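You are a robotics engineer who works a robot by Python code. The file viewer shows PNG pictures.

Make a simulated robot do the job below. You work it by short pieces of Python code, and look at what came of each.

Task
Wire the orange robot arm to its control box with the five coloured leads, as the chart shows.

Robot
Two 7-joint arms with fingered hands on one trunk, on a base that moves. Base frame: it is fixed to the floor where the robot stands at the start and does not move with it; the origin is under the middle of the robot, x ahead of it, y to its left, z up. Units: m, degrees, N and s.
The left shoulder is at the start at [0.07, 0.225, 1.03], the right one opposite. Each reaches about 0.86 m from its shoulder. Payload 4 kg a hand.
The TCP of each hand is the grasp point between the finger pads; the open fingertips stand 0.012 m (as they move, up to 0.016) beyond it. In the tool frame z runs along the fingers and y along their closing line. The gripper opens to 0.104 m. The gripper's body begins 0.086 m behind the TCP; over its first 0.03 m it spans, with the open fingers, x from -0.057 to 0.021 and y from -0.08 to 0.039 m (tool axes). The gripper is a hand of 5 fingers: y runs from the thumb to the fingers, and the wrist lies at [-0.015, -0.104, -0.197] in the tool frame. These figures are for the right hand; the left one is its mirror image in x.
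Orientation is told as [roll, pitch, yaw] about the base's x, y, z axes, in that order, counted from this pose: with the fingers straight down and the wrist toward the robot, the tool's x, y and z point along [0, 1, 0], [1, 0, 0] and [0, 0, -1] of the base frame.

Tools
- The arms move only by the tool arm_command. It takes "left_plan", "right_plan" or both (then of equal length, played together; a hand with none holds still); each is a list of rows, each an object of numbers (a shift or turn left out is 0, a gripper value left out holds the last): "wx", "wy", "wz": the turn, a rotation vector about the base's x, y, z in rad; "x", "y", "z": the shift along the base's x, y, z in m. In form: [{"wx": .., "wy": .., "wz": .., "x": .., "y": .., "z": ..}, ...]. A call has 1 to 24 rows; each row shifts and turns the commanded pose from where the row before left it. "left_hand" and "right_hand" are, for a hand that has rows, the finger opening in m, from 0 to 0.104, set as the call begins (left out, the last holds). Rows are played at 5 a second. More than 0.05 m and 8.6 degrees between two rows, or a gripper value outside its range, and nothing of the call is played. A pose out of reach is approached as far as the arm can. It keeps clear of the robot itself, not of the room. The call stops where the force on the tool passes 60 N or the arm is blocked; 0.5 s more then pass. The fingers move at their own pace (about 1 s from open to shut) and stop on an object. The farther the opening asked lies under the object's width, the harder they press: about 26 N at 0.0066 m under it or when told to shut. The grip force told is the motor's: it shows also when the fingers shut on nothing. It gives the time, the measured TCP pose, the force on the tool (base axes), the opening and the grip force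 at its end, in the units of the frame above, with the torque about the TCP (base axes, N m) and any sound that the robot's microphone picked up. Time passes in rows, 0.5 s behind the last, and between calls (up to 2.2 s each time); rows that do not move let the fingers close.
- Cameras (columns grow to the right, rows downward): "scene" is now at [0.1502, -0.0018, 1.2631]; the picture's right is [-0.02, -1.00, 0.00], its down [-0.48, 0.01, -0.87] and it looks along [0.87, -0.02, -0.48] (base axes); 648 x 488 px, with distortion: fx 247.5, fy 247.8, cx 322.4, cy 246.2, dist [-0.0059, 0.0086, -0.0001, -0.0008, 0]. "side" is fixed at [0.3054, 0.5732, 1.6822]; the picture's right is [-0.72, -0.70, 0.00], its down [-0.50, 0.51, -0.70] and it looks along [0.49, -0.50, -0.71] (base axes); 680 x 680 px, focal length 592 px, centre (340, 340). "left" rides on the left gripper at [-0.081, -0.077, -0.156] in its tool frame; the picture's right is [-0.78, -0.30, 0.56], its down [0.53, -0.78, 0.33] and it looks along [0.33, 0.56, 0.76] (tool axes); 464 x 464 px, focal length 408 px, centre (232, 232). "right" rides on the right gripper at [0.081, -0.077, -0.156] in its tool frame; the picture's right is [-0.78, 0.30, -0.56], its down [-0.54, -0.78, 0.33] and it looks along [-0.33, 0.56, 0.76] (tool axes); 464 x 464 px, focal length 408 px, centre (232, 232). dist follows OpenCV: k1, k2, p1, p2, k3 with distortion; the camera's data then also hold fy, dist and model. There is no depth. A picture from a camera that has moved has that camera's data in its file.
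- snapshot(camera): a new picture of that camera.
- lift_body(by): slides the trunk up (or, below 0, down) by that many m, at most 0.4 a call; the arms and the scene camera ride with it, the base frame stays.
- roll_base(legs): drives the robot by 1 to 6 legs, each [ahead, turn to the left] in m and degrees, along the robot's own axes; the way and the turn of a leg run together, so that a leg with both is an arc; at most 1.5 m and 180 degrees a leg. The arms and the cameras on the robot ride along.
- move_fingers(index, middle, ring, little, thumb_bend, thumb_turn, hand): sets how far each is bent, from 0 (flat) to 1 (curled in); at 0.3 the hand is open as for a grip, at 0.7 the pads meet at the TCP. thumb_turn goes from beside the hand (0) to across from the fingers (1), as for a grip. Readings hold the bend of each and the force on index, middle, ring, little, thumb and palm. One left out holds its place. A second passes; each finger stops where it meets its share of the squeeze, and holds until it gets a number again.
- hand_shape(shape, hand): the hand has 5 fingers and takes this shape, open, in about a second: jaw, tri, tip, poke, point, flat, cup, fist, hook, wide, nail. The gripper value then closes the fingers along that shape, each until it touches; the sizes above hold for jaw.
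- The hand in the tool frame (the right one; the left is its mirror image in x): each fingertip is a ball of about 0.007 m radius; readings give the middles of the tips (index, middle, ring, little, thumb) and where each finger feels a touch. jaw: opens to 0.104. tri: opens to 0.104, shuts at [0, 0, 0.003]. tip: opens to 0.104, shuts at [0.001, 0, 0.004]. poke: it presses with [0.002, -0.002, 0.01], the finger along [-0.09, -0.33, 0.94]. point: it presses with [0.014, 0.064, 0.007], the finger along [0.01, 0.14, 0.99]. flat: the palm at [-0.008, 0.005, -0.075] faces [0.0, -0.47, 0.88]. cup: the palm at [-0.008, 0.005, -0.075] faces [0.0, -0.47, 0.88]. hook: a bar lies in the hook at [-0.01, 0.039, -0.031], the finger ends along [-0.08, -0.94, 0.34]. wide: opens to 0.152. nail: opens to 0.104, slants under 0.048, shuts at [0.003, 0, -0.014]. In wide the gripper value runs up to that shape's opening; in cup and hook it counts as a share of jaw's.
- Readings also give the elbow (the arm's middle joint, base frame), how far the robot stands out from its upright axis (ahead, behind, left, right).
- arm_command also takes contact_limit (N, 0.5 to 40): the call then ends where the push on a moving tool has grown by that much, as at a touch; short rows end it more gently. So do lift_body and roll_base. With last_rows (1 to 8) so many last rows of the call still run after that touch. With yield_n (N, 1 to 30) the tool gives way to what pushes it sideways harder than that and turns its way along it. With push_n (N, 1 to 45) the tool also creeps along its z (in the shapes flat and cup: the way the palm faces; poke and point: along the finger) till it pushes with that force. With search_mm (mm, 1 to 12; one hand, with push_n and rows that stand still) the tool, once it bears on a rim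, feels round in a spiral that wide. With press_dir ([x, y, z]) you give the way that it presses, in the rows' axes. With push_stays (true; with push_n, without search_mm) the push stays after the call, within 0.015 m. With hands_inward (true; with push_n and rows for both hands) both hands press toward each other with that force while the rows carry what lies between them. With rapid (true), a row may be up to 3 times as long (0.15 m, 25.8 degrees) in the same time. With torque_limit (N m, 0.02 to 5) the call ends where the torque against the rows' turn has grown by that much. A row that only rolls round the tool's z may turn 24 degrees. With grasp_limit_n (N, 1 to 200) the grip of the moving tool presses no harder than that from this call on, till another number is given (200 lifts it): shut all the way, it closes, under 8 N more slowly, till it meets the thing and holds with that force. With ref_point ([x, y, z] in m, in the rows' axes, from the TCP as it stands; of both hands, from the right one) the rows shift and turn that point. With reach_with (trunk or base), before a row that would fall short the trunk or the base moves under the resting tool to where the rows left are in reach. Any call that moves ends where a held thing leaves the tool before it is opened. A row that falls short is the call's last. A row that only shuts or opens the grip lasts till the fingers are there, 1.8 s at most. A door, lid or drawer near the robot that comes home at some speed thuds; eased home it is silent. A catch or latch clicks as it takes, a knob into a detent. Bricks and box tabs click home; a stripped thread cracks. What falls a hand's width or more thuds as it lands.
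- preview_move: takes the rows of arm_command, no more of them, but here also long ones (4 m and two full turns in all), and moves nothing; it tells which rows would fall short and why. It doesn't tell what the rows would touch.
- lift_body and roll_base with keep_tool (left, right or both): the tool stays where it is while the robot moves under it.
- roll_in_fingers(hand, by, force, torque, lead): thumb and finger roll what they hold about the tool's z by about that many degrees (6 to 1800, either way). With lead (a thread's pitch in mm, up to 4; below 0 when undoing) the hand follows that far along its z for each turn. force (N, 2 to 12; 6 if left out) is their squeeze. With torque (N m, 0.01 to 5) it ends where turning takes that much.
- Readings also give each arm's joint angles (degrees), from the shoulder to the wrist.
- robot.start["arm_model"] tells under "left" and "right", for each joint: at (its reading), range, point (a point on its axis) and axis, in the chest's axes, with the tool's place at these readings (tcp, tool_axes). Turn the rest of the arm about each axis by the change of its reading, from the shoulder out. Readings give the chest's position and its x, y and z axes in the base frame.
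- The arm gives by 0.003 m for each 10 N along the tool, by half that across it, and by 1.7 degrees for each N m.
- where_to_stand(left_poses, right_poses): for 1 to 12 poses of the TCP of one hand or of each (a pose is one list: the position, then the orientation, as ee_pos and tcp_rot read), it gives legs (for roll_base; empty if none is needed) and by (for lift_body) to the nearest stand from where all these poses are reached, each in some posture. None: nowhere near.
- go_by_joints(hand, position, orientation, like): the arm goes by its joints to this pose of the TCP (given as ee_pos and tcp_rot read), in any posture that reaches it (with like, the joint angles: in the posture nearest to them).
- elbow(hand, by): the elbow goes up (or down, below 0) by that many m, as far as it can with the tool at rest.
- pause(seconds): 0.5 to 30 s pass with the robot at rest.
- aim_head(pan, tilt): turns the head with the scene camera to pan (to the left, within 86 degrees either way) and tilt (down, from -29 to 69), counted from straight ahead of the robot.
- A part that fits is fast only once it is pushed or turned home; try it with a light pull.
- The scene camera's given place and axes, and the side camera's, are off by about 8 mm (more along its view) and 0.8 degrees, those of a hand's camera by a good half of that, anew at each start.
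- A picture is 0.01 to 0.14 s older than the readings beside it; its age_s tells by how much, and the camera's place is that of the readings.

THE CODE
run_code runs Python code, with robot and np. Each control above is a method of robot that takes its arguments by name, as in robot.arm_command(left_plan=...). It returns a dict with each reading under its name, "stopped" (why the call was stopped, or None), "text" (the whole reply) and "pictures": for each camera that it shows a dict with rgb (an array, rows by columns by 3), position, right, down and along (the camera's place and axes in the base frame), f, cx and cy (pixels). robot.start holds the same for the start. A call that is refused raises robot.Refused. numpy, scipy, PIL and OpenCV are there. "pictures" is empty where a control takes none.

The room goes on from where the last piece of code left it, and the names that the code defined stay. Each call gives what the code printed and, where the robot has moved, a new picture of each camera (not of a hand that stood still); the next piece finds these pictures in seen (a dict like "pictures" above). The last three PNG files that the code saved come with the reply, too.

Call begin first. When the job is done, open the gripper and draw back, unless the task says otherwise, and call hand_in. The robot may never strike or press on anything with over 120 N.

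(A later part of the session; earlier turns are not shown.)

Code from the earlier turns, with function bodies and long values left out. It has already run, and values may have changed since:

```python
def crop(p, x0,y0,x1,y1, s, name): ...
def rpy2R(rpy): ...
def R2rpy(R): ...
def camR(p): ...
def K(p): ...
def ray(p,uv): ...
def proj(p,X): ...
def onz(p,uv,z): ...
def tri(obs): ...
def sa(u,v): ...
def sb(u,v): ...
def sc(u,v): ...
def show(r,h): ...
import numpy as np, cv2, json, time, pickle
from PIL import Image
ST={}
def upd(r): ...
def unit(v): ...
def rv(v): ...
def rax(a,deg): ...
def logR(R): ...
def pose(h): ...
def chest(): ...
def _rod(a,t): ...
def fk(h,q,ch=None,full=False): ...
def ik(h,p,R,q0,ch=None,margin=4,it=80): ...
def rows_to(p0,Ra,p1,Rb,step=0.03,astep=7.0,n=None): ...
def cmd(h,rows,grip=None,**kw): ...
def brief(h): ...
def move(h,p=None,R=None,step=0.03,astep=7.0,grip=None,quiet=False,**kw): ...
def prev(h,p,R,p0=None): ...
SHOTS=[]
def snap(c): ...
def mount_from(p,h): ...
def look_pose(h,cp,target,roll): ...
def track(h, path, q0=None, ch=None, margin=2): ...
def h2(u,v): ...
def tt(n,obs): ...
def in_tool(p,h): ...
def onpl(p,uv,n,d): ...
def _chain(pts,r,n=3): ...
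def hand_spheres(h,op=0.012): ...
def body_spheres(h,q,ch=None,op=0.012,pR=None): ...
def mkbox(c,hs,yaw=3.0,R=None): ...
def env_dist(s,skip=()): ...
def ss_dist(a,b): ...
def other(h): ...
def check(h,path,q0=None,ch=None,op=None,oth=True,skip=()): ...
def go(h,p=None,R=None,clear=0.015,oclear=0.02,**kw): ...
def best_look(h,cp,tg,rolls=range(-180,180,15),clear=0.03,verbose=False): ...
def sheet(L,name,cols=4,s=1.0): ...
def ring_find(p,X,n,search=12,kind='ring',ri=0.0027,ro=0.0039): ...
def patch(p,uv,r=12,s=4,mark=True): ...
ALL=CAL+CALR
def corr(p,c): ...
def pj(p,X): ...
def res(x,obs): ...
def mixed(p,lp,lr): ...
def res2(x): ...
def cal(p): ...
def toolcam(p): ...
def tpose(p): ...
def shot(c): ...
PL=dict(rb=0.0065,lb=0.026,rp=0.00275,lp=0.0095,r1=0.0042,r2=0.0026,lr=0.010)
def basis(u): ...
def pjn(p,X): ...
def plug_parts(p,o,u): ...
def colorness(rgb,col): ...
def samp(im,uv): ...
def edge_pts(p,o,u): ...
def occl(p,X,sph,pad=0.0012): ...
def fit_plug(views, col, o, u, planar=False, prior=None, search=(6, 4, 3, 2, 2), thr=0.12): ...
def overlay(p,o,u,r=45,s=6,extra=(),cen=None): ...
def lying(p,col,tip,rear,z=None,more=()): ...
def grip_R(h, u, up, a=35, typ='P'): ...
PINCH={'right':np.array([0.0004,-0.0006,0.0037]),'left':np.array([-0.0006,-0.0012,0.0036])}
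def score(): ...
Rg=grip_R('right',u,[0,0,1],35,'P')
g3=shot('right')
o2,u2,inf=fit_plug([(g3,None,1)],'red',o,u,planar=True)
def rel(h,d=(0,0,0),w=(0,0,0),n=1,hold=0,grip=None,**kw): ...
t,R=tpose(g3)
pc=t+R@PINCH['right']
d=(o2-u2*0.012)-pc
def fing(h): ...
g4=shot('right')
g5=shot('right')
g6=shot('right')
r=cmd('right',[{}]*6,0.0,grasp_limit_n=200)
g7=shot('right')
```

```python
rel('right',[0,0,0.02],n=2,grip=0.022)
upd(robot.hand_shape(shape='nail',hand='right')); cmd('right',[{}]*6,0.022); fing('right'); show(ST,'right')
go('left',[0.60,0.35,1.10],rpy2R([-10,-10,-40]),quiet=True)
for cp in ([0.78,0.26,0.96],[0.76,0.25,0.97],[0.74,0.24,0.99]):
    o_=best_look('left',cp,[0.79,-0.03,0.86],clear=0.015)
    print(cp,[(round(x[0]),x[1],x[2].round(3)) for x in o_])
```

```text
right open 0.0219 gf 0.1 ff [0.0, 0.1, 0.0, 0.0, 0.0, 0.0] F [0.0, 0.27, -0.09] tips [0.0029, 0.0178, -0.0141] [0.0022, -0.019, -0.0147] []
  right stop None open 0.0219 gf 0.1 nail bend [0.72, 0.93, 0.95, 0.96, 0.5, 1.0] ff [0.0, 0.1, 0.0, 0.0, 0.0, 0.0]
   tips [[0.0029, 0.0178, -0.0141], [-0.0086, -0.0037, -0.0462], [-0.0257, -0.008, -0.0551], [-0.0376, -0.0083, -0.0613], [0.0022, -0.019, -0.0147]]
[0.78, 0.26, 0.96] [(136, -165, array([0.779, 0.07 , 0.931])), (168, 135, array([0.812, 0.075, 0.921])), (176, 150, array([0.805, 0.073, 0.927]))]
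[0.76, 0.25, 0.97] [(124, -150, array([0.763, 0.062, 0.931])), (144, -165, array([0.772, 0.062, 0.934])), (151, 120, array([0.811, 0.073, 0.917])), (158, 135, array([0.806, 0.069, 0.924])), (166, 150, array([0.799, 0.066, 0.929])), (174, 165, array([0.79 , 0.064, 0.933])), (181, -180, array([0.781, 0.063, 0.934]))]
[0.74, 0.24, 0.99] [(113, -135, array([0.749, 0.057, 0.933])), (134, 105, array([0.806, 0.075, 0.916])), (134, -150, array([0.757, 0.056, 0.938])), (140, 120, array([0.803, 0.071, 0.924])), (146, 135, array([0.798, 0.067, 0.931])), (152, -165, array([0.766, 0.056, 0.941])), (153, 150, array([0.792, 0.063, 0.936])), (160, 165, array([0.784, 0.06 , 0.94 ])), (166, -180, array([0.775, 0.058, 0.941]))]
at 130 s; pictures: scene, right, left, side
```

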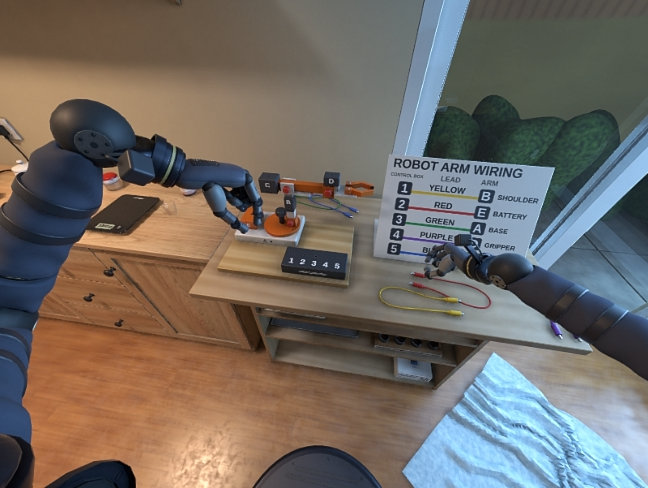

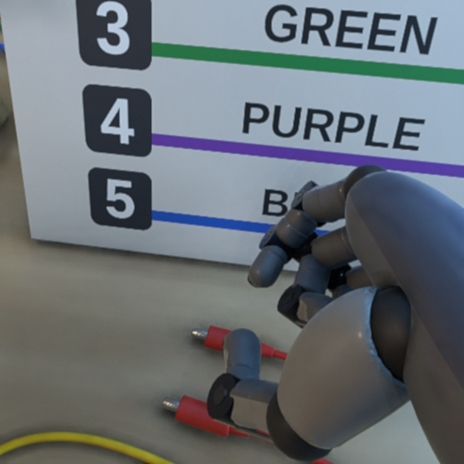

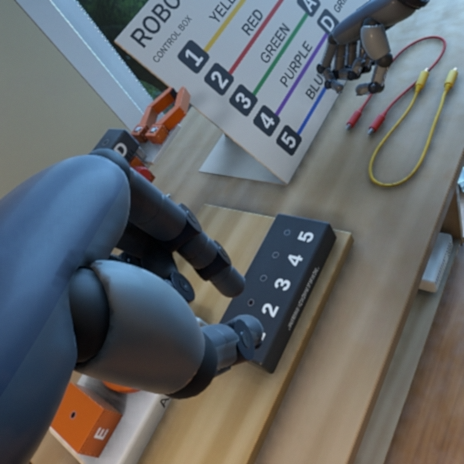

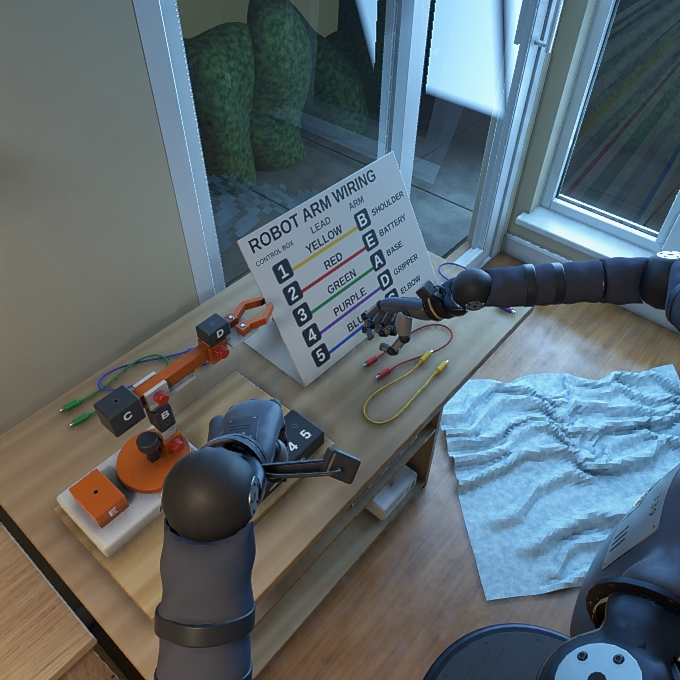

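```python
go('right',[0.72,-0.06,0.95],rpy2R([20,0,0]),quiet=True,clear=0.005)
p,R=pose('right'); tg=p+R@np.array([0,0,0.0]); cp=tg+0.26*R[:,0]
o_=best_look('left',cp,tg+[0,0,-0.0],clear=0.015); print(cp,[(round(x[0]),x[1],x[2].round(3)) for x in o_])
_,roll,pp,RR=o_[0]; go('left',pp,RR)
n1=shot('left'); t1=ST['right_fingertips']
cmd('right',[{}]*5,0.010); n2=shot('left'); t2=ST['right_fingertips']
upd(robot.hand_shape(shape='tip',hand='right'));cmd('right',[{}]*7,0.010); n3=shot('left'); t3=ST['right_fingertips']
ims=[]
for n,t in((n1,t1),(n2,t2),(n3,t3)):
    q=in_tool(n,'right'); uv=proj(q,[0,0,-0.015]); im=patch(n,uv,80,3,False)
    for X in np.array(t)[[0,4]]: cv2.drawMarker(im,tuple(np.round((proj(q,X)-uv)*3+240).astype(int)),(255,0,0),0,8,1)
    for y in np.arange(-0.04,0.041,0.01):
        for z in np.arange(-0.04,0.021,0.01): cv2.circle(im,tuple(np.round((proj(q,[0,y,z])-uv)*3+240).astype(int)),1,(255,255,0) if abs(z)<1e-6 else (0,255,0),-1)
    ims.append(im)
sheet(ims,'a.png',3)
```

```text
[0.7207 0.1854 1.0395] [(51, -90, array([0.685, 0.008, 0.976])), (53, -75, array([0.686, 0.011, 0.968])), (67, -105, array([0.687, 0.005, 0.985])), (69, -45, array([0.695, 0.016, 0.952])), (81, -30, array([0.702, 0.018, 0.947])), (93, -120, array([0.691, 0.002, 0.993])), (117, -135, array([ 0.697, -0.001,  0.999])), (121, 75, array([0.755, 0.012, 0.965])), (127, 90, array([0.756, 0.009, 0.974])), (133, 105, array([0.755, 0.005, 0.982])), (138, -150, array([ 0.704, -0.003,  1.004])), (140, 120, array([0.752, 0.003, 0.991])), (147, 135, array([ 0.747, -0.   ,  0.998])), (154, 150, array([ 0.74 , -0.002,  1.003])), (156, -165, array([ 0.713, -0.004,  1.008])), (162, 165, array([ 0.731, -0.003,  1.007])), (169, -180, array([ 0.722, -0.004,  1.008]))]
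left pos [0.6851, 0.0069, 0.9771] rot [-107.8, 27.8, -28.6] F [-0.8, -0.7, -0.8] open 0.0102 gf 0.1 q [31.5, 4.8, -35.5, 79.9, 95.0, -49.1, 53.4] stop None
   err mm 1.2 deg 0.4
at 142 s; pictures: scene, right, left, side, a.png
```

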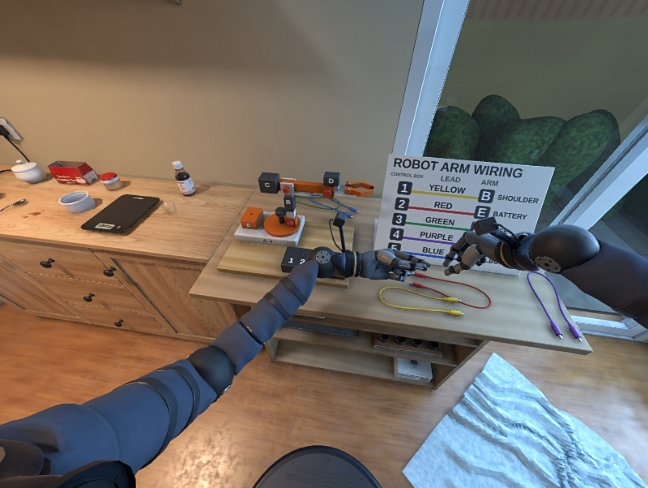

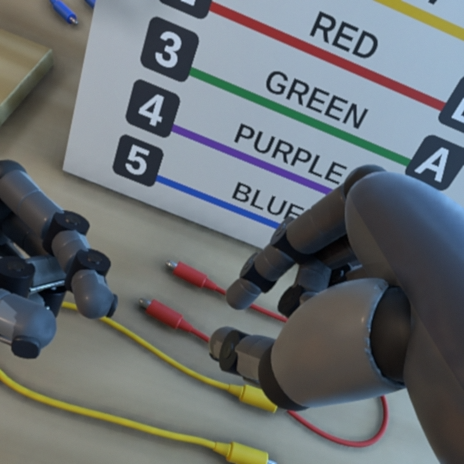

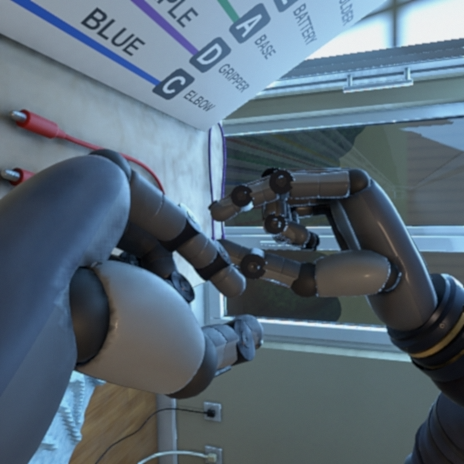

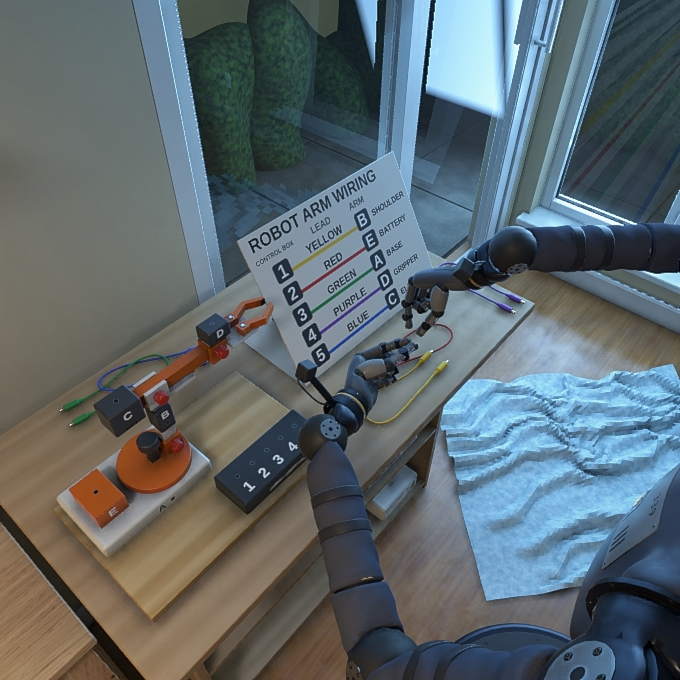

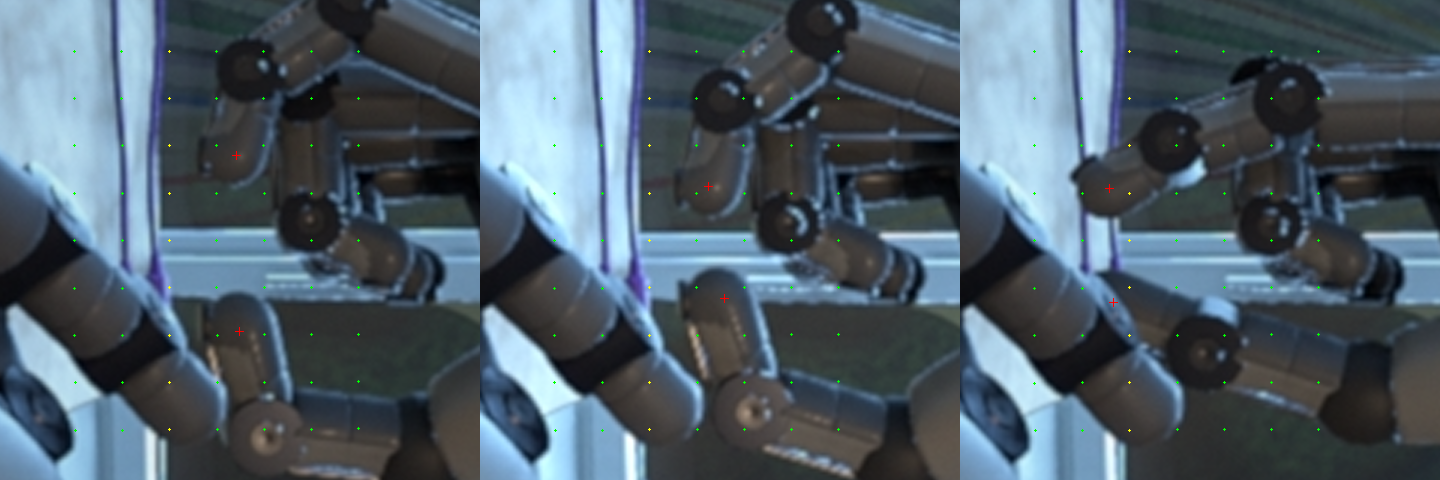

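```python
upd(robot.hand_shape(shape='tri',hand='right'));cmd('right',[{}]*7,0.022); show(ST,'right')
pp,RR=look_pose('left',np.array([0.72,0.24,1.0]),[0.80,0.0,0.85],-90); print(pp,check('left',[(pp,RR)]))
go('left',pp,RR,quiet=True)
Rg=grip_R('right',u2,[0,0,1],0,'P')
go('right',o2-u2*0.013+[0,0,0.03],Rg,clear=0.005,quiet=True); upd(robot.pause(seconds=0.5)); g=shot('right')
o3,u3,inf=fit_plug([(g,None,1)],'red',o2,u2,planar=True); print(o3,u3,inf['n'],inf['rms'])
l=shot('left')
sheet([overlay(g,o3,u3,50,5),overlay(l,o3,u3,50,5)],'a.png',2)
```

```text
right stop None open 0.0205 gf 0.0 tri bend [0.61, 0.62, 0.95, 0.96, 0.62, 1.0] ff [0.0, 0.1, 0.0, 0.0, 0.0, 0.1]
   tips [[0.0088, 0.0187, 0.004], [-0.0085, 0.0177, 0.0037], [-0.0252, -0.0075, -0.0557], [-0.0361, -0.0083, -0.061], [0.0007, -0.0194, 0.0025]]
[0.7379 0.0743 0.9049] {'ik': np.float64(0.0002), 'env': -0.0093, 'what': 'box:65', 'other': 0.079, 'q': array([ 28.,  13., -37.,  83.,  78., -37.,  68.])}
Traceback (most recent call last):
  File "code28", line 4, in <module>
    go('left',pp,RR,quiet=True)
    ~~^^^^^^^^^^^^^^^^^^^^^^^^^
RuntimeError: path check failed left {'ik': np.float64(0.0002), 'env': -0.0093, 'what': 'box:65', 'other': 0.079, 'q': array([ 28.,  13., -37.,  83.,  78., -37.,  68.])}
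at 145 s; pictures: scene, right, side
```

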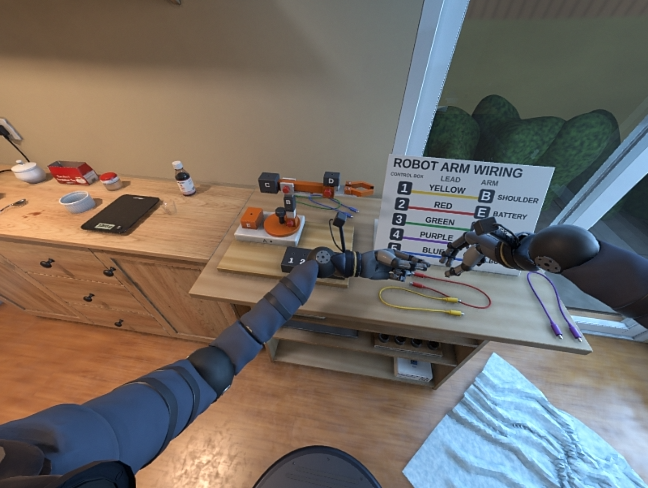

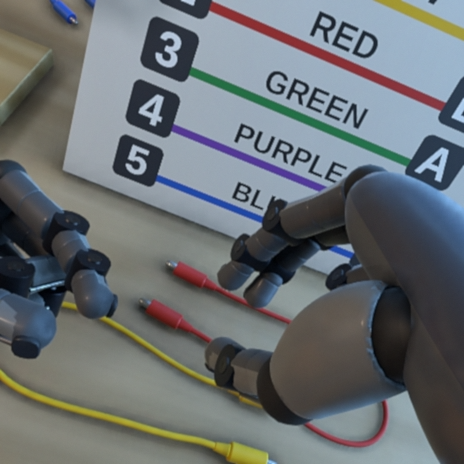

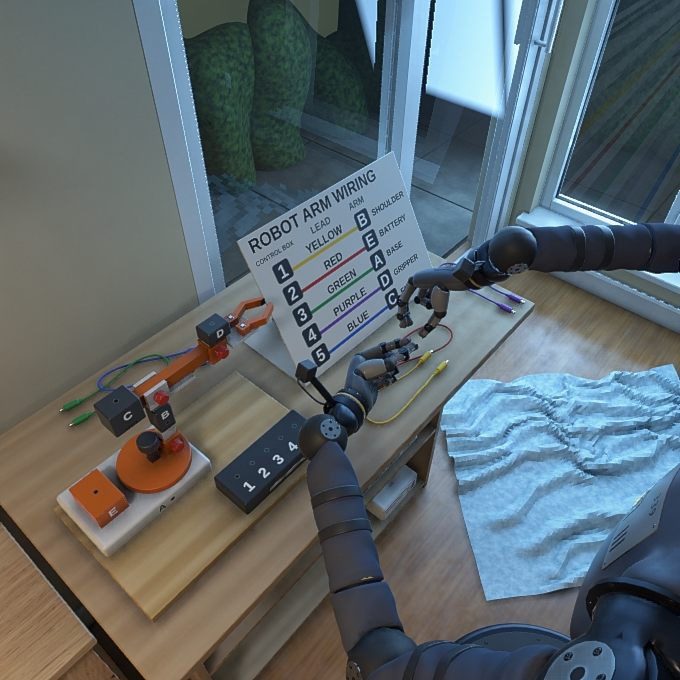

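```python
go('left',[0.60,0.32,1.08],rpy2R([-30,-10,-20]),quiet=True)
Rg=grip_R('right',u2,[0,0,1],0,'P')
go('right',o2-u2*0.013+[0,0,0.03],Rg,clear=0.005,quiet=True); upd(robot.pause(seconds=0.5)); g=shot('right')
o3,u3,inf=fit_plug([(g,None,1)],'red',o2,u2,planar=True); print(o3,u3,inf['n'],inf['rms'])
t,R=tpose(g); d=(o3-u3*0.013)-(t+R@np.array([0,-0.0005,0.004])); print(d)
rel('right',[d[0],d[1],d[2]+0.007],n=3,hold=1); brief('right')
r=rel('right',[0,0,-0.008],n=10,contact_limit=3); brief('right'); fing('right')
r=cmd('right',[{}]*5,push_n=3); brief('right'); fing('right')
r=cmd('right',[{}]*6,0.0,grasp_limit_n=5,push_n=3); brief('right'); fing('right'); show(ST,'right')
g4=shot('right')
sheet([overlay(g,o3,u3,50,6),patch(g4,(232,322),50,6,False)],'a.png',2)
```

```text
[ 0.7912 -0.0171  0.8265] [0.08   0.9968 0.    ] [68] 0.39
[-0.0016 -0.0036 -0.026 ]
right pos [0.7892, -0.0339, 0.8375] rot [0.0, -0.1, -7.6] F [0.5, -0.2, 0.0] open 0.0205 gf 0.0 q [65.0, 39.6, -79.9, 91.7, 36.0, -68.9, 70.2] stop None
right pos [0.7902, -0.0345, 0.8315] rot [0.0, -0.1, -7.5] F [-1.0, -0.4, -0.6] open 0.0231 gf 0.0 q [64.5, 39.4, -79.9, 91.1, 35.6, -68.4, 70.2] stop stopped in row 10 (right hand): the force on the tool changed by as much as was asked; the commanded pose now lies on the row's line, as far along as the tool got
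  right open 0.0231 gf 0.0 ff [0.0, 0.0, 0.0, 0.0, 0.9, 0.1] F [-0.16, -0.12, -0.14] tips [0.0091, 0.0189, 0.0028] [0.0007, -0.0194, 0.0025] ['right_touch: [-, -, -, -, [0.0041, -0.0223, 0.0126]]']
right pos [0.7906, -0.0342, 0.8315] rot [0.0, -0.1, -7.5] F [-0.5, -0.4, 2.8] open 0.0218 gf 0.0 q [64.5, 39.3, -79.9, 91.0, 35.6, -68.3, 70.2] stop None
  right open 0.0218 gf 0.0 ff [1.8, 0.0, 0.0, 0.0, 0.7, 0.1] F [0.07, -0.12, 2.64] tips [0.0079, 0.0182, 0.0046] [0.0007, -0.0194, 0.0025] ['right_touch: [[0.0095, 0.0189, 0.0121], -, -, -, [0.0041, -0.0218, 0.012]]']
right pos [0.7904, -0.0342, 0.8317] rot [0.0, -0.1, -7.5] F [-0.8, 0.4, 2.9] open 0.0052 gf 4.7 q [64.4, 39.4, -79.8, 91.1, 35.6, -68.3, 70.2] stop None
  right open 0.0052 gf 4.7 ff [2.6, 2.8, 0.0, 0.1, 7.4, 0.0] F [0.26, -0.23, 3.14] tips [0.0087, 0.0087, 0.0038] [0.0006, -0.0129, 0.0033] ['right_touch: [[0.0092, 0.0045, 0.0056], [-0.0079, 0.0037, 0.0039], -, -, [0.0015, -0.0087, 0.0051]]']
  right stop None open 0.0052 gf 4.7 tri bend [0.68, 0.68, 0.99, 1.0, 0.67, 1.0] ff [2.6, 2.8, 0.0, 0.1, 7.4, 0.0]
   tips [[0.0087, 0.0087, 0.0038], [-0.0091, 0.0095, 0.0038], [-0.0251, -0.0075, -0.0617], [-0.0362, -0.0071, -0.0665], [0.0006, -0.0129, 0.0033]]
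at 157 s; pictures: scene, right, left, side, a.png
```

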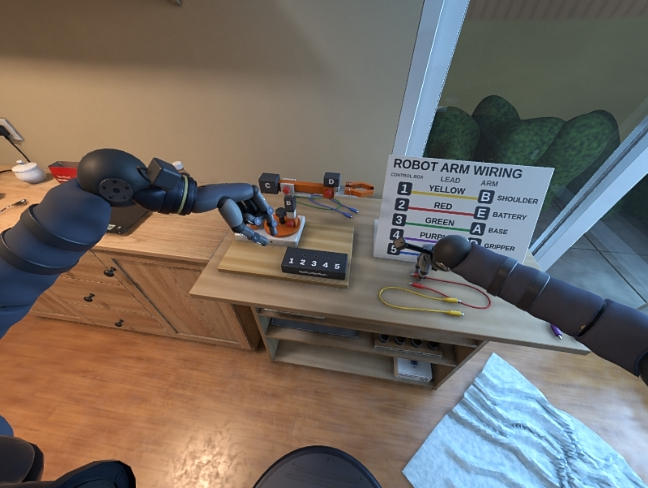

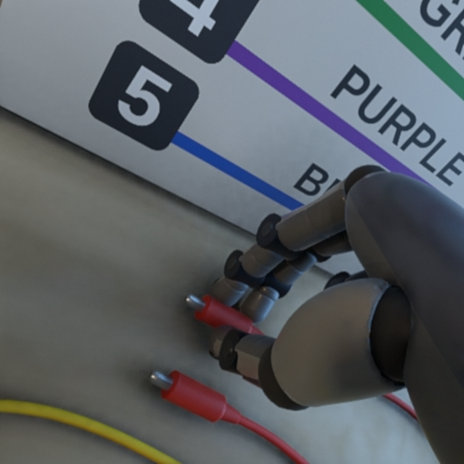

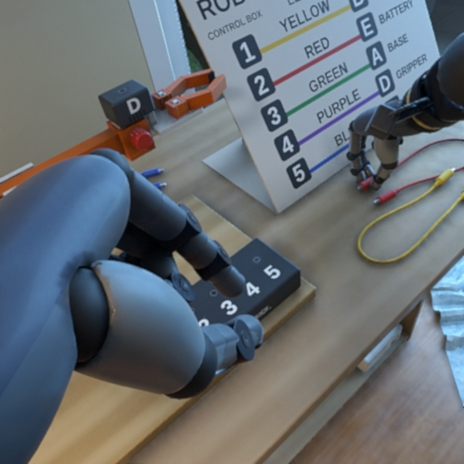

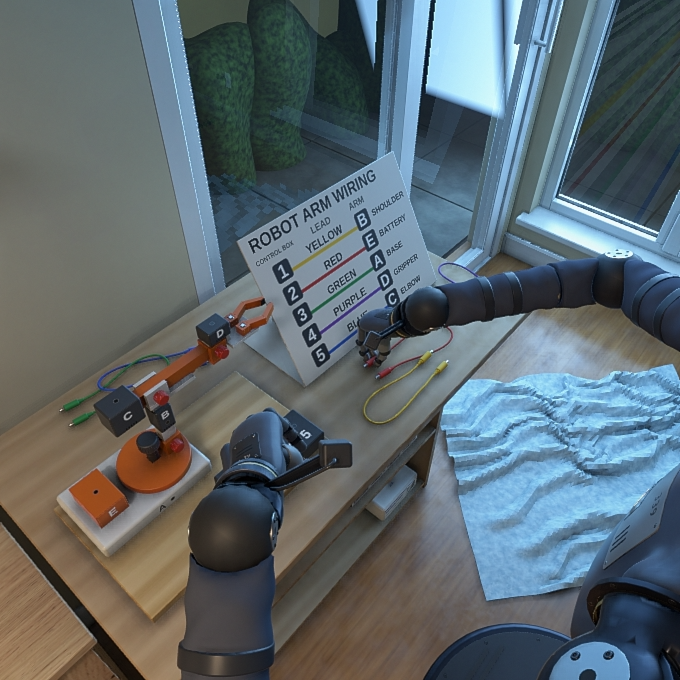

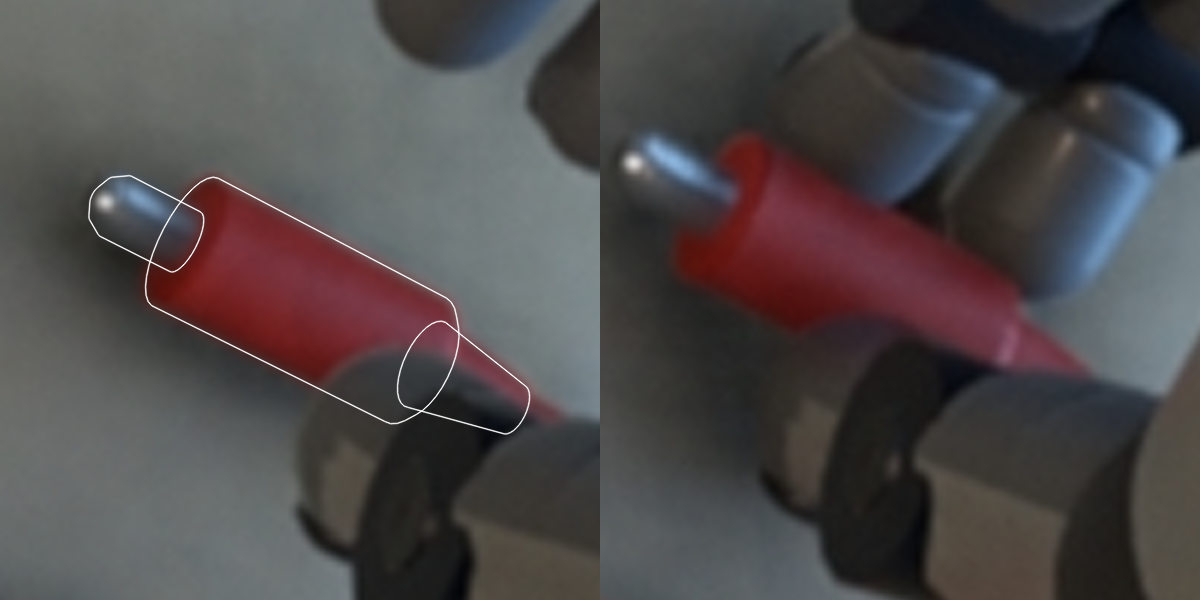

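```python
rel('right',[0,0,0.015],n=3,hold=1); brief('right'); fing('right'); g6=shot('right')
upd(robot.pause(seconds=3)); fing('right'); g7=shot('right')
upd(robot.pause(seconds=5)); fing('right'); g8=shot('right')
sheet([patch(g,(232,322),55,4,False) for g in(g6,g7,g8)],'a.png',3)
```

```text
right pos [0.7899, -0.0342, 0.8448] rot [0.0, -0.1, -7.6] F [0.1, 0.2, 0.2] open 0.0051 gf 4.7 q [65.4, 39.9, -79.1, 92.2, 36.6, -69.8, 69.6] stop None
  right open 0.0051 gf 4.7 ff [2.5, 2.5, 0.0, 0.0, 4.7, 0.1] F [0.26, -0.23, 3.14] tips [0.0087, 0.0087, 0.0038] [0.0006, -0.0129, 0.0033] ['right_touch: [[0.0087, 0.0032, 0.0054], [-0.0091, 0.0044, 0.0056], -, -, [0.0002, -0.0062, 0.0063]]']
  right open 0.0051 gf 5.1 ff [2.5, 2.4, 0.0, 0.0, 4.7, 0.1] F [-0.16, -0.07, -0.21] tips [0.0087, 0.0087, 0.0038] [0.0006, -0.0129, 0.0033] ['right_touch: [[0.0097, 0.0031, 0.0058], [-0.0091, 0.0044, 0.0058], -, -, [0.0001, -0.0075, 0.006]]']
  right open 0.0056 gf 5.2 ff [3.2, 2.3, 0.0, 0.0, 5.0, 0.0] F [0.11, 0.05, -0.1] tips [0.0092, 0.0081, 0.004] [0.0006, -0.0129, 0.0033] ['right_touch: [[0.0086, 0.0034, 0.0047], [-0.0081, 0.0042, 0.0052], -, -, [0.0, -0.0064, 0.0045]]']
at 166 s; pictures: scene, right, side, a.png
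```

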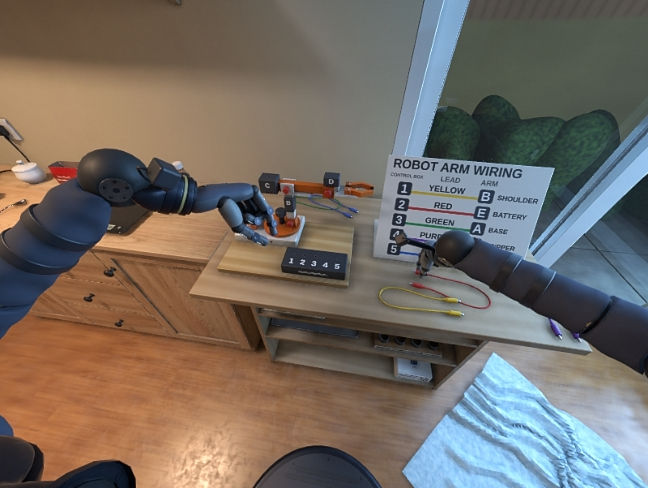

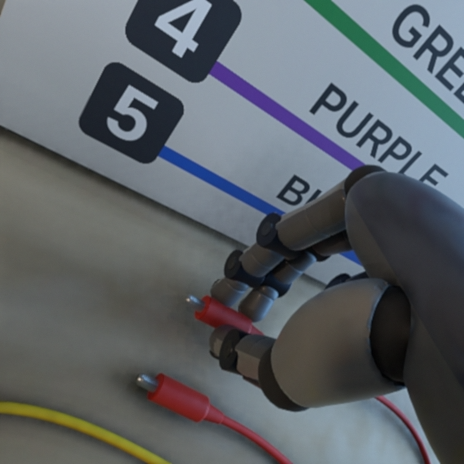

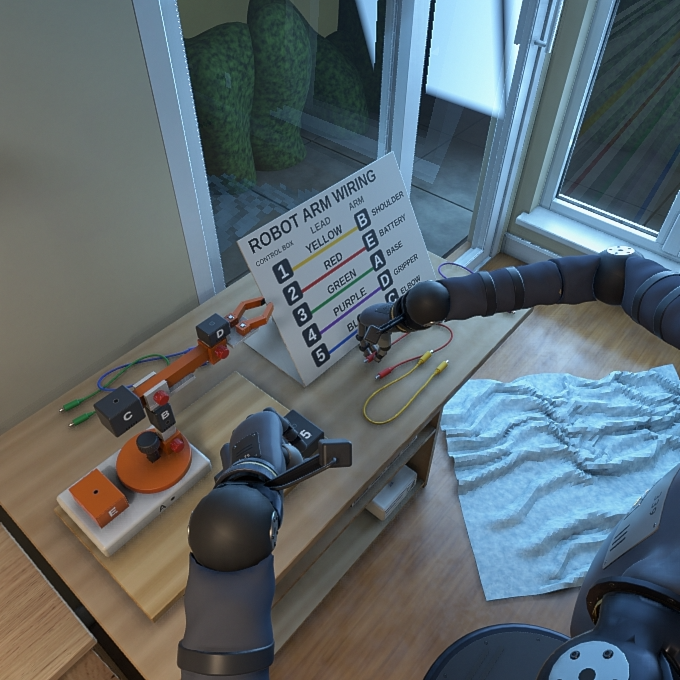

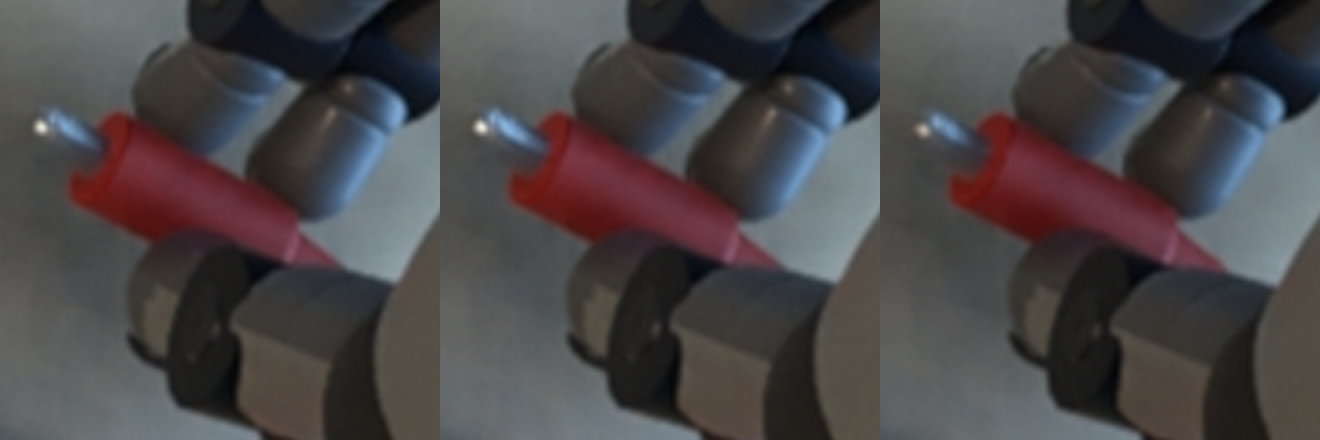

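```python
G=[]
for f in (9,14,20):
    r=cmd('right',[{}]*8,0.0,grasp_limit_n=f); print(f,r['stopped']); fing('right'); G.append(shot('right'))
    if r['stopped']: break
sheet([patch(g,(232,322),55,4,False) for g in G],'a.png',3)
```

```text
9 None
  right open 0.0045 gf 8.6 ff [4.2, 3.5, 0.1, 0.0, 6.9, 0.0] F [0.21, -0.01, 0.06] tips [0.0092, 0.0081, 0.004] [0.0004, -0.0108, 0.0033] ['right_touch: [[0.0078, 0.0031, 0.006], [-0.0078, 0.0046, 0.0051], -, -, [0.0, -0.0067, 0.0047]]']
14 None
  right open 0.0019 gf 13.8 ff [6.2, 5.9, 0.0, 0.0, 11.6, 0.1] F [0.0, 0.1, -0.3] tips [0.0088, 0.0072, 0.0038] [0.0004, -0.0091, 0.0028] ['right_touch: [[0.0084, 0.0031, 0.0059], [-0.0078, 0.0038, 0.0059], -, -, [0.0009, -0.0065, 0.0044]]']
20 None
  right open 0.0011 gf 20.0 ff [9.0, 9.0, 0.0, 0.0, 17.2, 0.0] F [-0.06, 0.0, -0.09] tips [0.0086, 0.0075, 0.0047] [0.0009, -0.0094, 0.0029] ['right_touch: [[0.0082, 0.0031, 0.0054], [-0.0076, 0.0031, 0.0048], -, -, [0.0015, -0.0059, 0.0047]]']
at 171 s; pictures: scene, right, side, a.png
```

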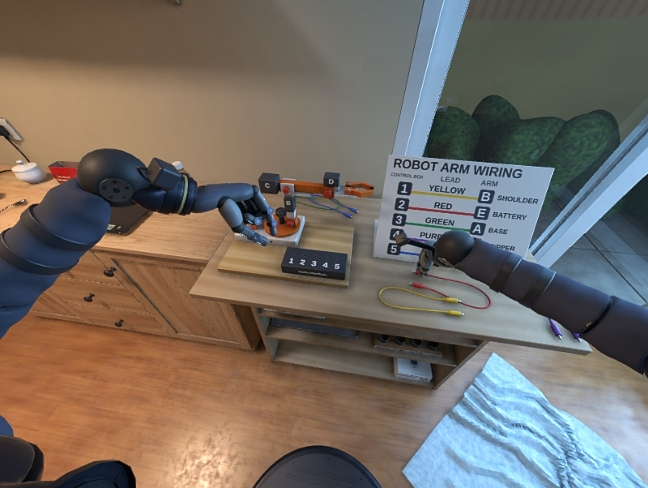

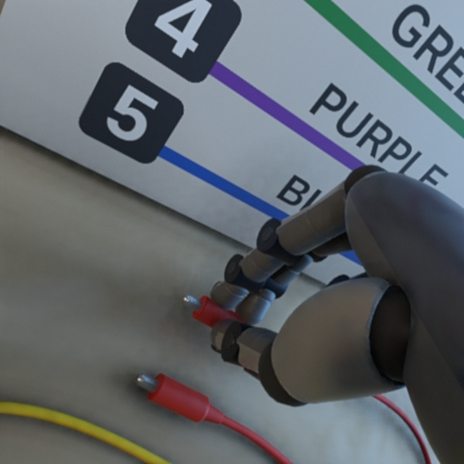

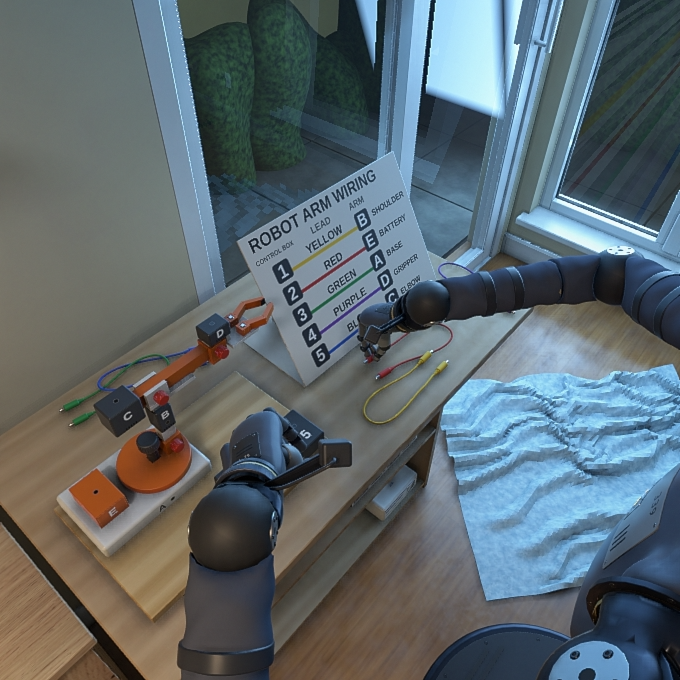

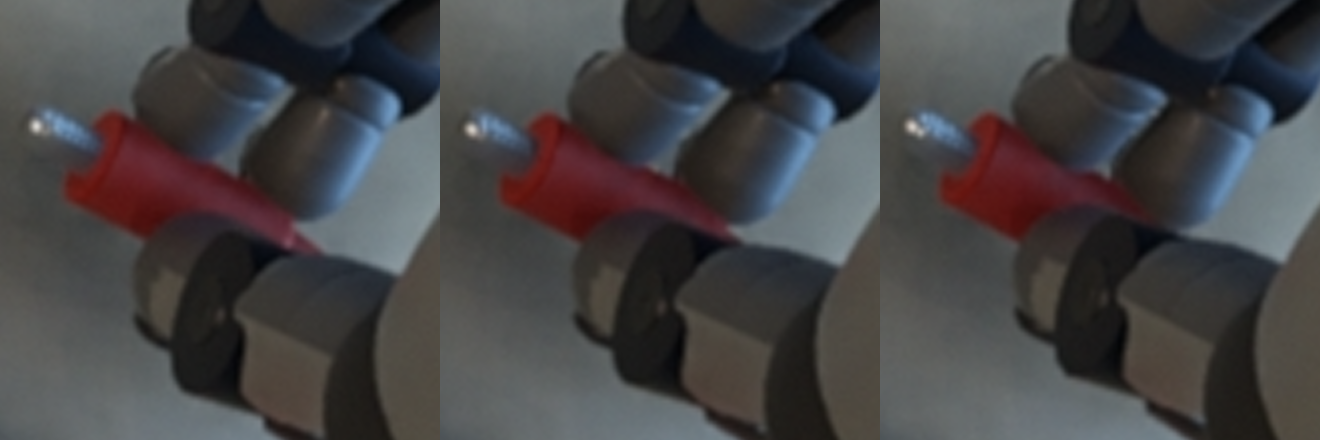

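```python
lib5=r'''
ZT=0.820; ZP=0.826
def putdown(h,maxd=0.03,lim=2.5,op=0.022):
    r=rel(h,[0,0,-maxd],n=min(24,int(maxd/0.0012)),contact_limit=lim); brief(h)
    cmd(h,[{}]*4,op)
def tcam(p):
    return toolcam(p)
def tips_sph(h,st=None):
    st=ST if st is None else st
    t=np.array(st[h+'_fingertips']); s=hand_spheres(h,0.004); sg=1 if h=='right' else -1
    out=[]
    for i in (0,1):
        if t[i][2]>-0.02: out+=_chain([t[i],t[i]+[0.002*sg*(i==0),0.008,-0.013],t[i]+[0.005*sg*(i==0),0.017,-0.033]],0.0072,4)
    out+=_chain([t[4],t[4]+[0,-0.011,-0.018],[0.005*sg,-0.036,-0.045]],0.0082,5)
    out+=_chain([(0.01*sg,-0.032,-0.096),(0.005*sg,-0.035,-0.055)],0.015,4)
    return np.array(out)
def inhand(p,col,o,u):
    h=p['cam']; q=toolcam(p)
    # one view says little about depth: keep the axis near the pinch plane
    y0=float(o[1]); u0=unit(u)
    def prior(oo,uu): 
        c=oo-uu*(oo[0]/uu[0]); return np.array([(c[1]-y0)/0.0007,uu[1]/0.03])
    oo,uu,inf=fit_plug([(q,tips_sph(h,p['st']),1)],col,o,u,prior=prior)
    return oo,uu,inf,q
def pick(h,col,o,u,typ,front=0.019,zp=None,press=3,force=14,op=0.022,look=True):
    # hand hovers 3 cm over the plug with the right turn already
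    zp=ZP if zp is None else zp
    upd(robot.pause(seconds=0.5)); g=shot(h)
    o3,u3,inf=fit_plug([(g,None,1)],col,[o[0],o[1],zp],u,planar=True); print('plug',o3,u3,inf['n'],inf['rms'])
    if inf['rms']>0.9 or inf['n'][0]<25 or np.linalg.norm(o3[:2]-o[:2])>0.008:
        Image.fromarray(overlay(g,o3,u3,60,5)).save('a.png'); raise RuntimeError('poor fit')
    t,R=tpose(g); Rg=grip_R(h,u3,[0,0,1],0,typ); d=(o3-u3*front)-(t+Rg@np.array([0,-0.001,0.006]))
    rel(h,[d[0],d[1],0],logR(Rg@R.T),n=2)
    rel(h,[0,0,d[2]+0.005],n=3,hold=1)
    r=rel(h,[0,0,-0.009],n=10,contact_limit=3); brief(h); fing(h)
    if not r['stopped']: print('no touch yet')
    cmd(h,[{}]*5,push_n=press)
    cmd(h,[{}]*6,0.0,grasp_limit_n=5,push_n=press); fing(h)
    r=rel(h,[0,0,0.012],n=3,hold=1); brief(h); fing(h)
    if r['stopped']: raise RuntimeError('lost')
    for f in (9,force):
        r=cmd(h,[{}]*6,0.0,grasp_limit_n=f)
        if r['stopped']: raise RuntimeError('lost in squeeze')
    fing(h); g2=shot(h)
    s=1 if (h=='right')==(typ=='P') else -1
    oo,uu,inf,q=inhand(g2,col,np.array([s*front,-0.002,0.006]),np.array([s,0,0.]))
    print('in hand',oo,uu,inf['n'],inf['rms'])
    sheet([overlay(g,o3,u3,50,5),overlay(q,oo,uu,50,5)],'a.png',2)
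    return oo,uu
'''
open('lib5.py','w').write(lib5); exec(lib5)
cmd('right',[{}]*4,0.0,grasp_limit_n=6)
putdown('right',0.02)
rel('right',[0,0,0.022],n=2); 
oo,uu=pick('right','red',o3,u3,'P',front=0.019)
```

```text
right pos [0.7902, -0.0343, 0.8357] rot [0.0, -0.1, -7.5] F [0.8, -1.3, 1.3] open 0.0 gf 5.9 q [64.4, 39.5, -79.2, 91.4, 35.6, -68.9, 69.8] stop stopped in row 12 (right hand): the force on the tool changed by as much as was asked; the commanded pose now lies on the row's line, as far along as the tool got
plug [ 0.7912 -0.0192  0.826 ] [0.0756 0.9971 0.    ] [74] 0.39
right pos [0.7891, -0.0382, 0.8326] rot [-0.2, -0.1, -4.6] F [0.4, 0.4, 0.5] open 0.0245 gf 0.0 q [63.4, 40.7, -78.5, 91.6, 36.1, -66.5, 66.4] stop stopped in row 9 (right hand): the force on the tool changed by as much as was asked; the commanded pose now lies on the row's line, as far along as the tool got
  right open 0.0245 gf 0.0 ff [0.0, 0.0, 0.0, 0.0, 0.0, 0.1] F [0.01, -0.05, 0.14] tips [0.008, 0.0186, 0.0044] [-0.0009, -0.0189, 0.0025] []
  right open 0.0023 gf 5.2 ff [2.4, 3.7, 0.0, 0.0, 8.3, 0.0] F [-0.83, 0.28, 3.27] tips [0.0093, 0.0112, 0.0041] [0.0002, -0.0115, 0.0038] ['right_touch: [[0.0094, 0.0043, 0.0042], [-0.0074, 0.0024, 0.0053], -, -, [0.0011, -0.0089, 0.0078]]']
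right pos [0.7887, -0.0396, 0.8431] rot [-0.2, -0.1, -4.6] F [-0.5, 0.2, 0.5] open 0.0023 gf 5.3 q [64.1, 41.2, -77.8, 92.6, 37.0, -67.7, 65.9] stop None
  right open 0.0023 gf 5.3 ff [2.4, 3.4, 0.0, 0.0, 5.5, 0.0] F [-0.83, 0.28, 3.27] tips [0.0093, 0.0112, 0.0041] [0.0002, -0.0115, 0.0038] ['right_touch: [[0.0093, 0.0042, 0.0036], [-0.0068, 0.0021, 0.006], -, -, [0.0003, -0.006, 0.0065]]']
Traceback (most recent call last):
  File "code32", line 56, in <module>
    oo,uu=pick('right','red',o3,u3,'P',front=0.019)
          ~~~~^^^^^^^^^^^^^^^^^^^^^^^^^^^^^^^^^^^^^
RuntimeError: lost in squeeze
at 188 s; pictures: scene, right, side
```

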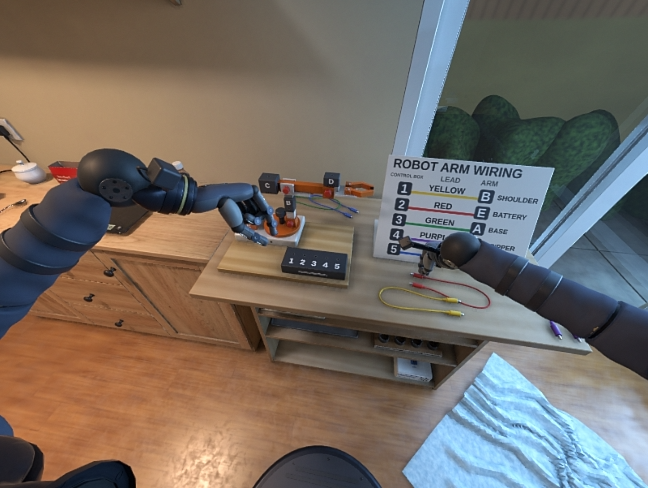

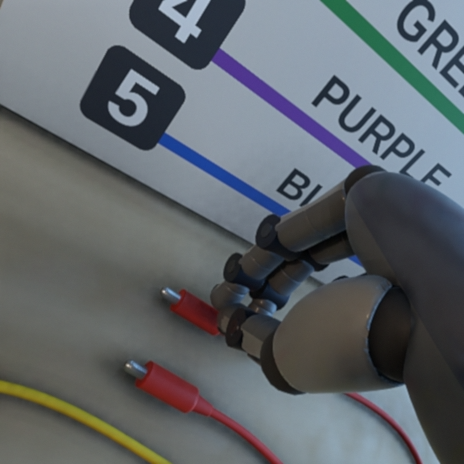

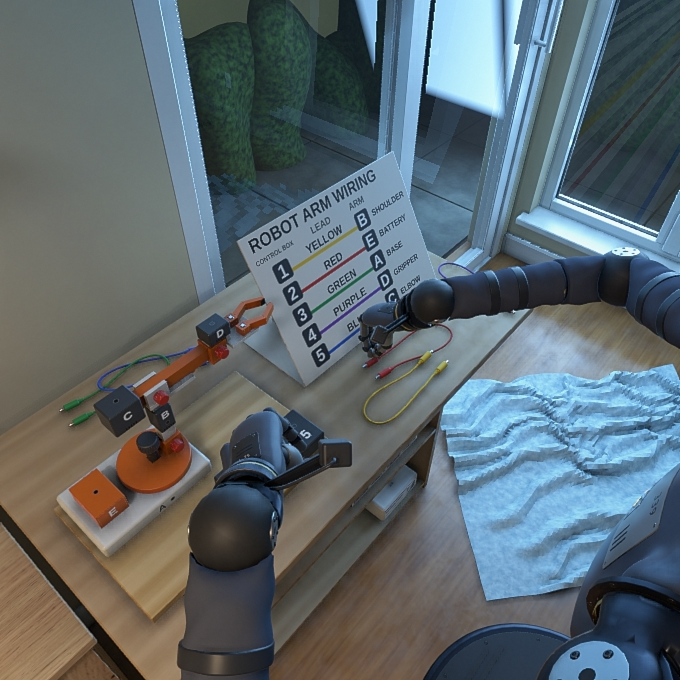

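```python
ims=[]
for g in [g4,g6,g7,g8]+G:
    oo,uu,inf,q=inhand(g,'red',np.array([0.013,-0.002,0.006]),np.array([1,0,0.]))
    print(g['st']['time'],g['st']['right_grip_force'],oo,uu,inf['n'],inf['rms']); ims.append(overlay(q,oo,uu,40,4))
sheet(ims,'a.png',4)
print(ST['text'])
```

```text
156.9 4.7 [ 0.016  -0.0021  0.0067] [ 0.9962 -0.0092  0.0863] [51] 0.3
157.8 4.7 [ 0.0153 -0.0015  0.0083] [0.9949 0.0044 0.1007] [48] 0.31
160.8 5.1 [ 0.0153 -0.0015  0.0082] [ 0.9961 -0.0001  0.0884] [47] 0.34
165.8 5.2 [ 0.0155 -0.0017  0.0079] [ 0.9954 -0.0032  0.0959] [41] 0.3
167.5 8.6 [ 0.0162 -0.0017  0.0076] [0.998  0.001  0.0633] [38] 0.39
169.2 13.8 [ 0.0162 -0.0019  0.0085] [ 0.9989 -0.0068  0.0462] [31] 0.39
170.9 20.0 [ 0.0149 -0.0006  0.0117] [0.9977 0.0013 0.0673] [29] 0.36
time: 188.4
left_ee_pos: [0.601, 0.3197, 1.0797]
left_tcp_rot: [-30.0, -10.1, -20.1]
left_wrist_force: [-0.4, 0.2, -0.7]
left_mean force: [0.06, 0.12, -0.05]
left_torque: [0.02, 0.0, 0.02]
left_opening: 0.0101
left_grip_force: 0.2
left_shape: tip
left_bend: [0.65, 0.93, 0.95, 0.96, 0.66, 1.0]
left_finger forces: [0.1, 0.1, 0.1, 0.0, 0.0, 0.0]
left_fingertips: [[-0.001, 0.0115, 0.0044], [0.0096, -0.0043, -0.047], [0.025, -0.0066, -0.0548], [0.0361, -0.0079, -0.0617], [-0.0004, -0.0139, 0.0027]]
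left_joint angles: [40.4, 61.4, -21.3, 125.9, 87.2, -65.7, 34.3]
left_elbow: [0.3196, 0.6496, 1.0699]
right_ee_pos: [0.7888, -0.0398, 0.8432]
right_tcp_rot: [-0.2, -0.1, -4.6]
right_wrist_force: [-0.6, -0.3, -0.8]
right_mean force: [0.07, -0.14, -0.13]
right_torque: [0.02, 0.03, -0.02]
right_opening: 0.0
right_grip_force: 14.5
right_shape: tri
right_bend: [0.71, 0.72, 1.0, 1.0, 0.73, 1.0]
right_finger forces: [0.0, 0.0, 0.0, 0.1, 0.0, 0.0]
right_fingertips: [[0.0094, 0.0056, 0.003], [-0.0087, 0.0012, 0.0013], [-0.0255, -0.005, -0.065], [-0.0374, -0.0055, -0.0697], [0.0004, -0.0023, 0.0017]]
right_joint angles: [64.1, 41.2, -77.8, 92.6, 37.0, -67.7, 65.9]
right_elbow: [0.481, -0.282, 1.0705]
right joints allow a turn about the tool's z of: [120.0, -130.0]
trunk travel left (down, up): [-0.676, 0.264]
robot x, y, heading: [0.1547, 0.1323, 3.1]
stands out: [0.669, 0.27, 0.592, 0.501]
chest position: [0.1534, 0.1287, 1.1804]
chest axes: [[0.9986, 0.0534, -0.0002], [-0.0534, 0.9986, 0.0], [0.0002, 0.0001, 1.0]]
head pan, tilt: [9.9, 44.9]
stopped in row 3 (right hand): the held thing left the tool; the commanded pose is now the measured one
at 188 s; pictures: a.png
```

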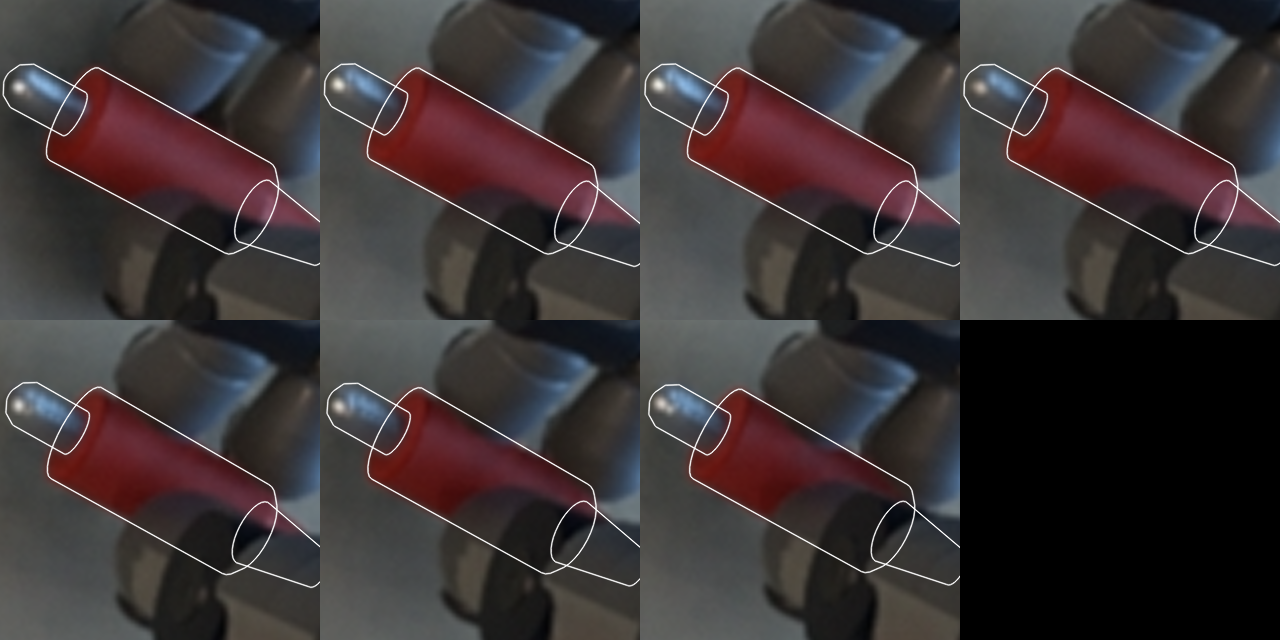

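```python
rel('right',[0,0,0.05],n=3,grip=0.022)
byid={p['id']:p for p in SHOTS}
def cs(i): return cal(byid[i])
print([ (p['id'],p['cam']) for p in ALL])
v16=cs(16); v15=cs(15); v13=cs(13); v20=cs(20); v24=cs(24); v4=cs(4); v18=cs(18); v10=cs(10)
sheet([v16,v13,v20,v18],'a.png',2,1.4)
```

```text
[(4, 'left'), (5, 'left'), (6, 'left'), (0, 'left'), (9, 'left'), (10, 'left'), (11, 'left'), (12, 'left'), (13, 'left'), (14, 'left'), (15, 'left'), (16, 'left'), (17, 'right'), (18, 'right'), (19, 'right'), (20, 'right'), (21, 'right'), (22, 'right'), (23, 'right'), (24, 'right')]
at 190 s; pictures: scene, right, side, a.png
```

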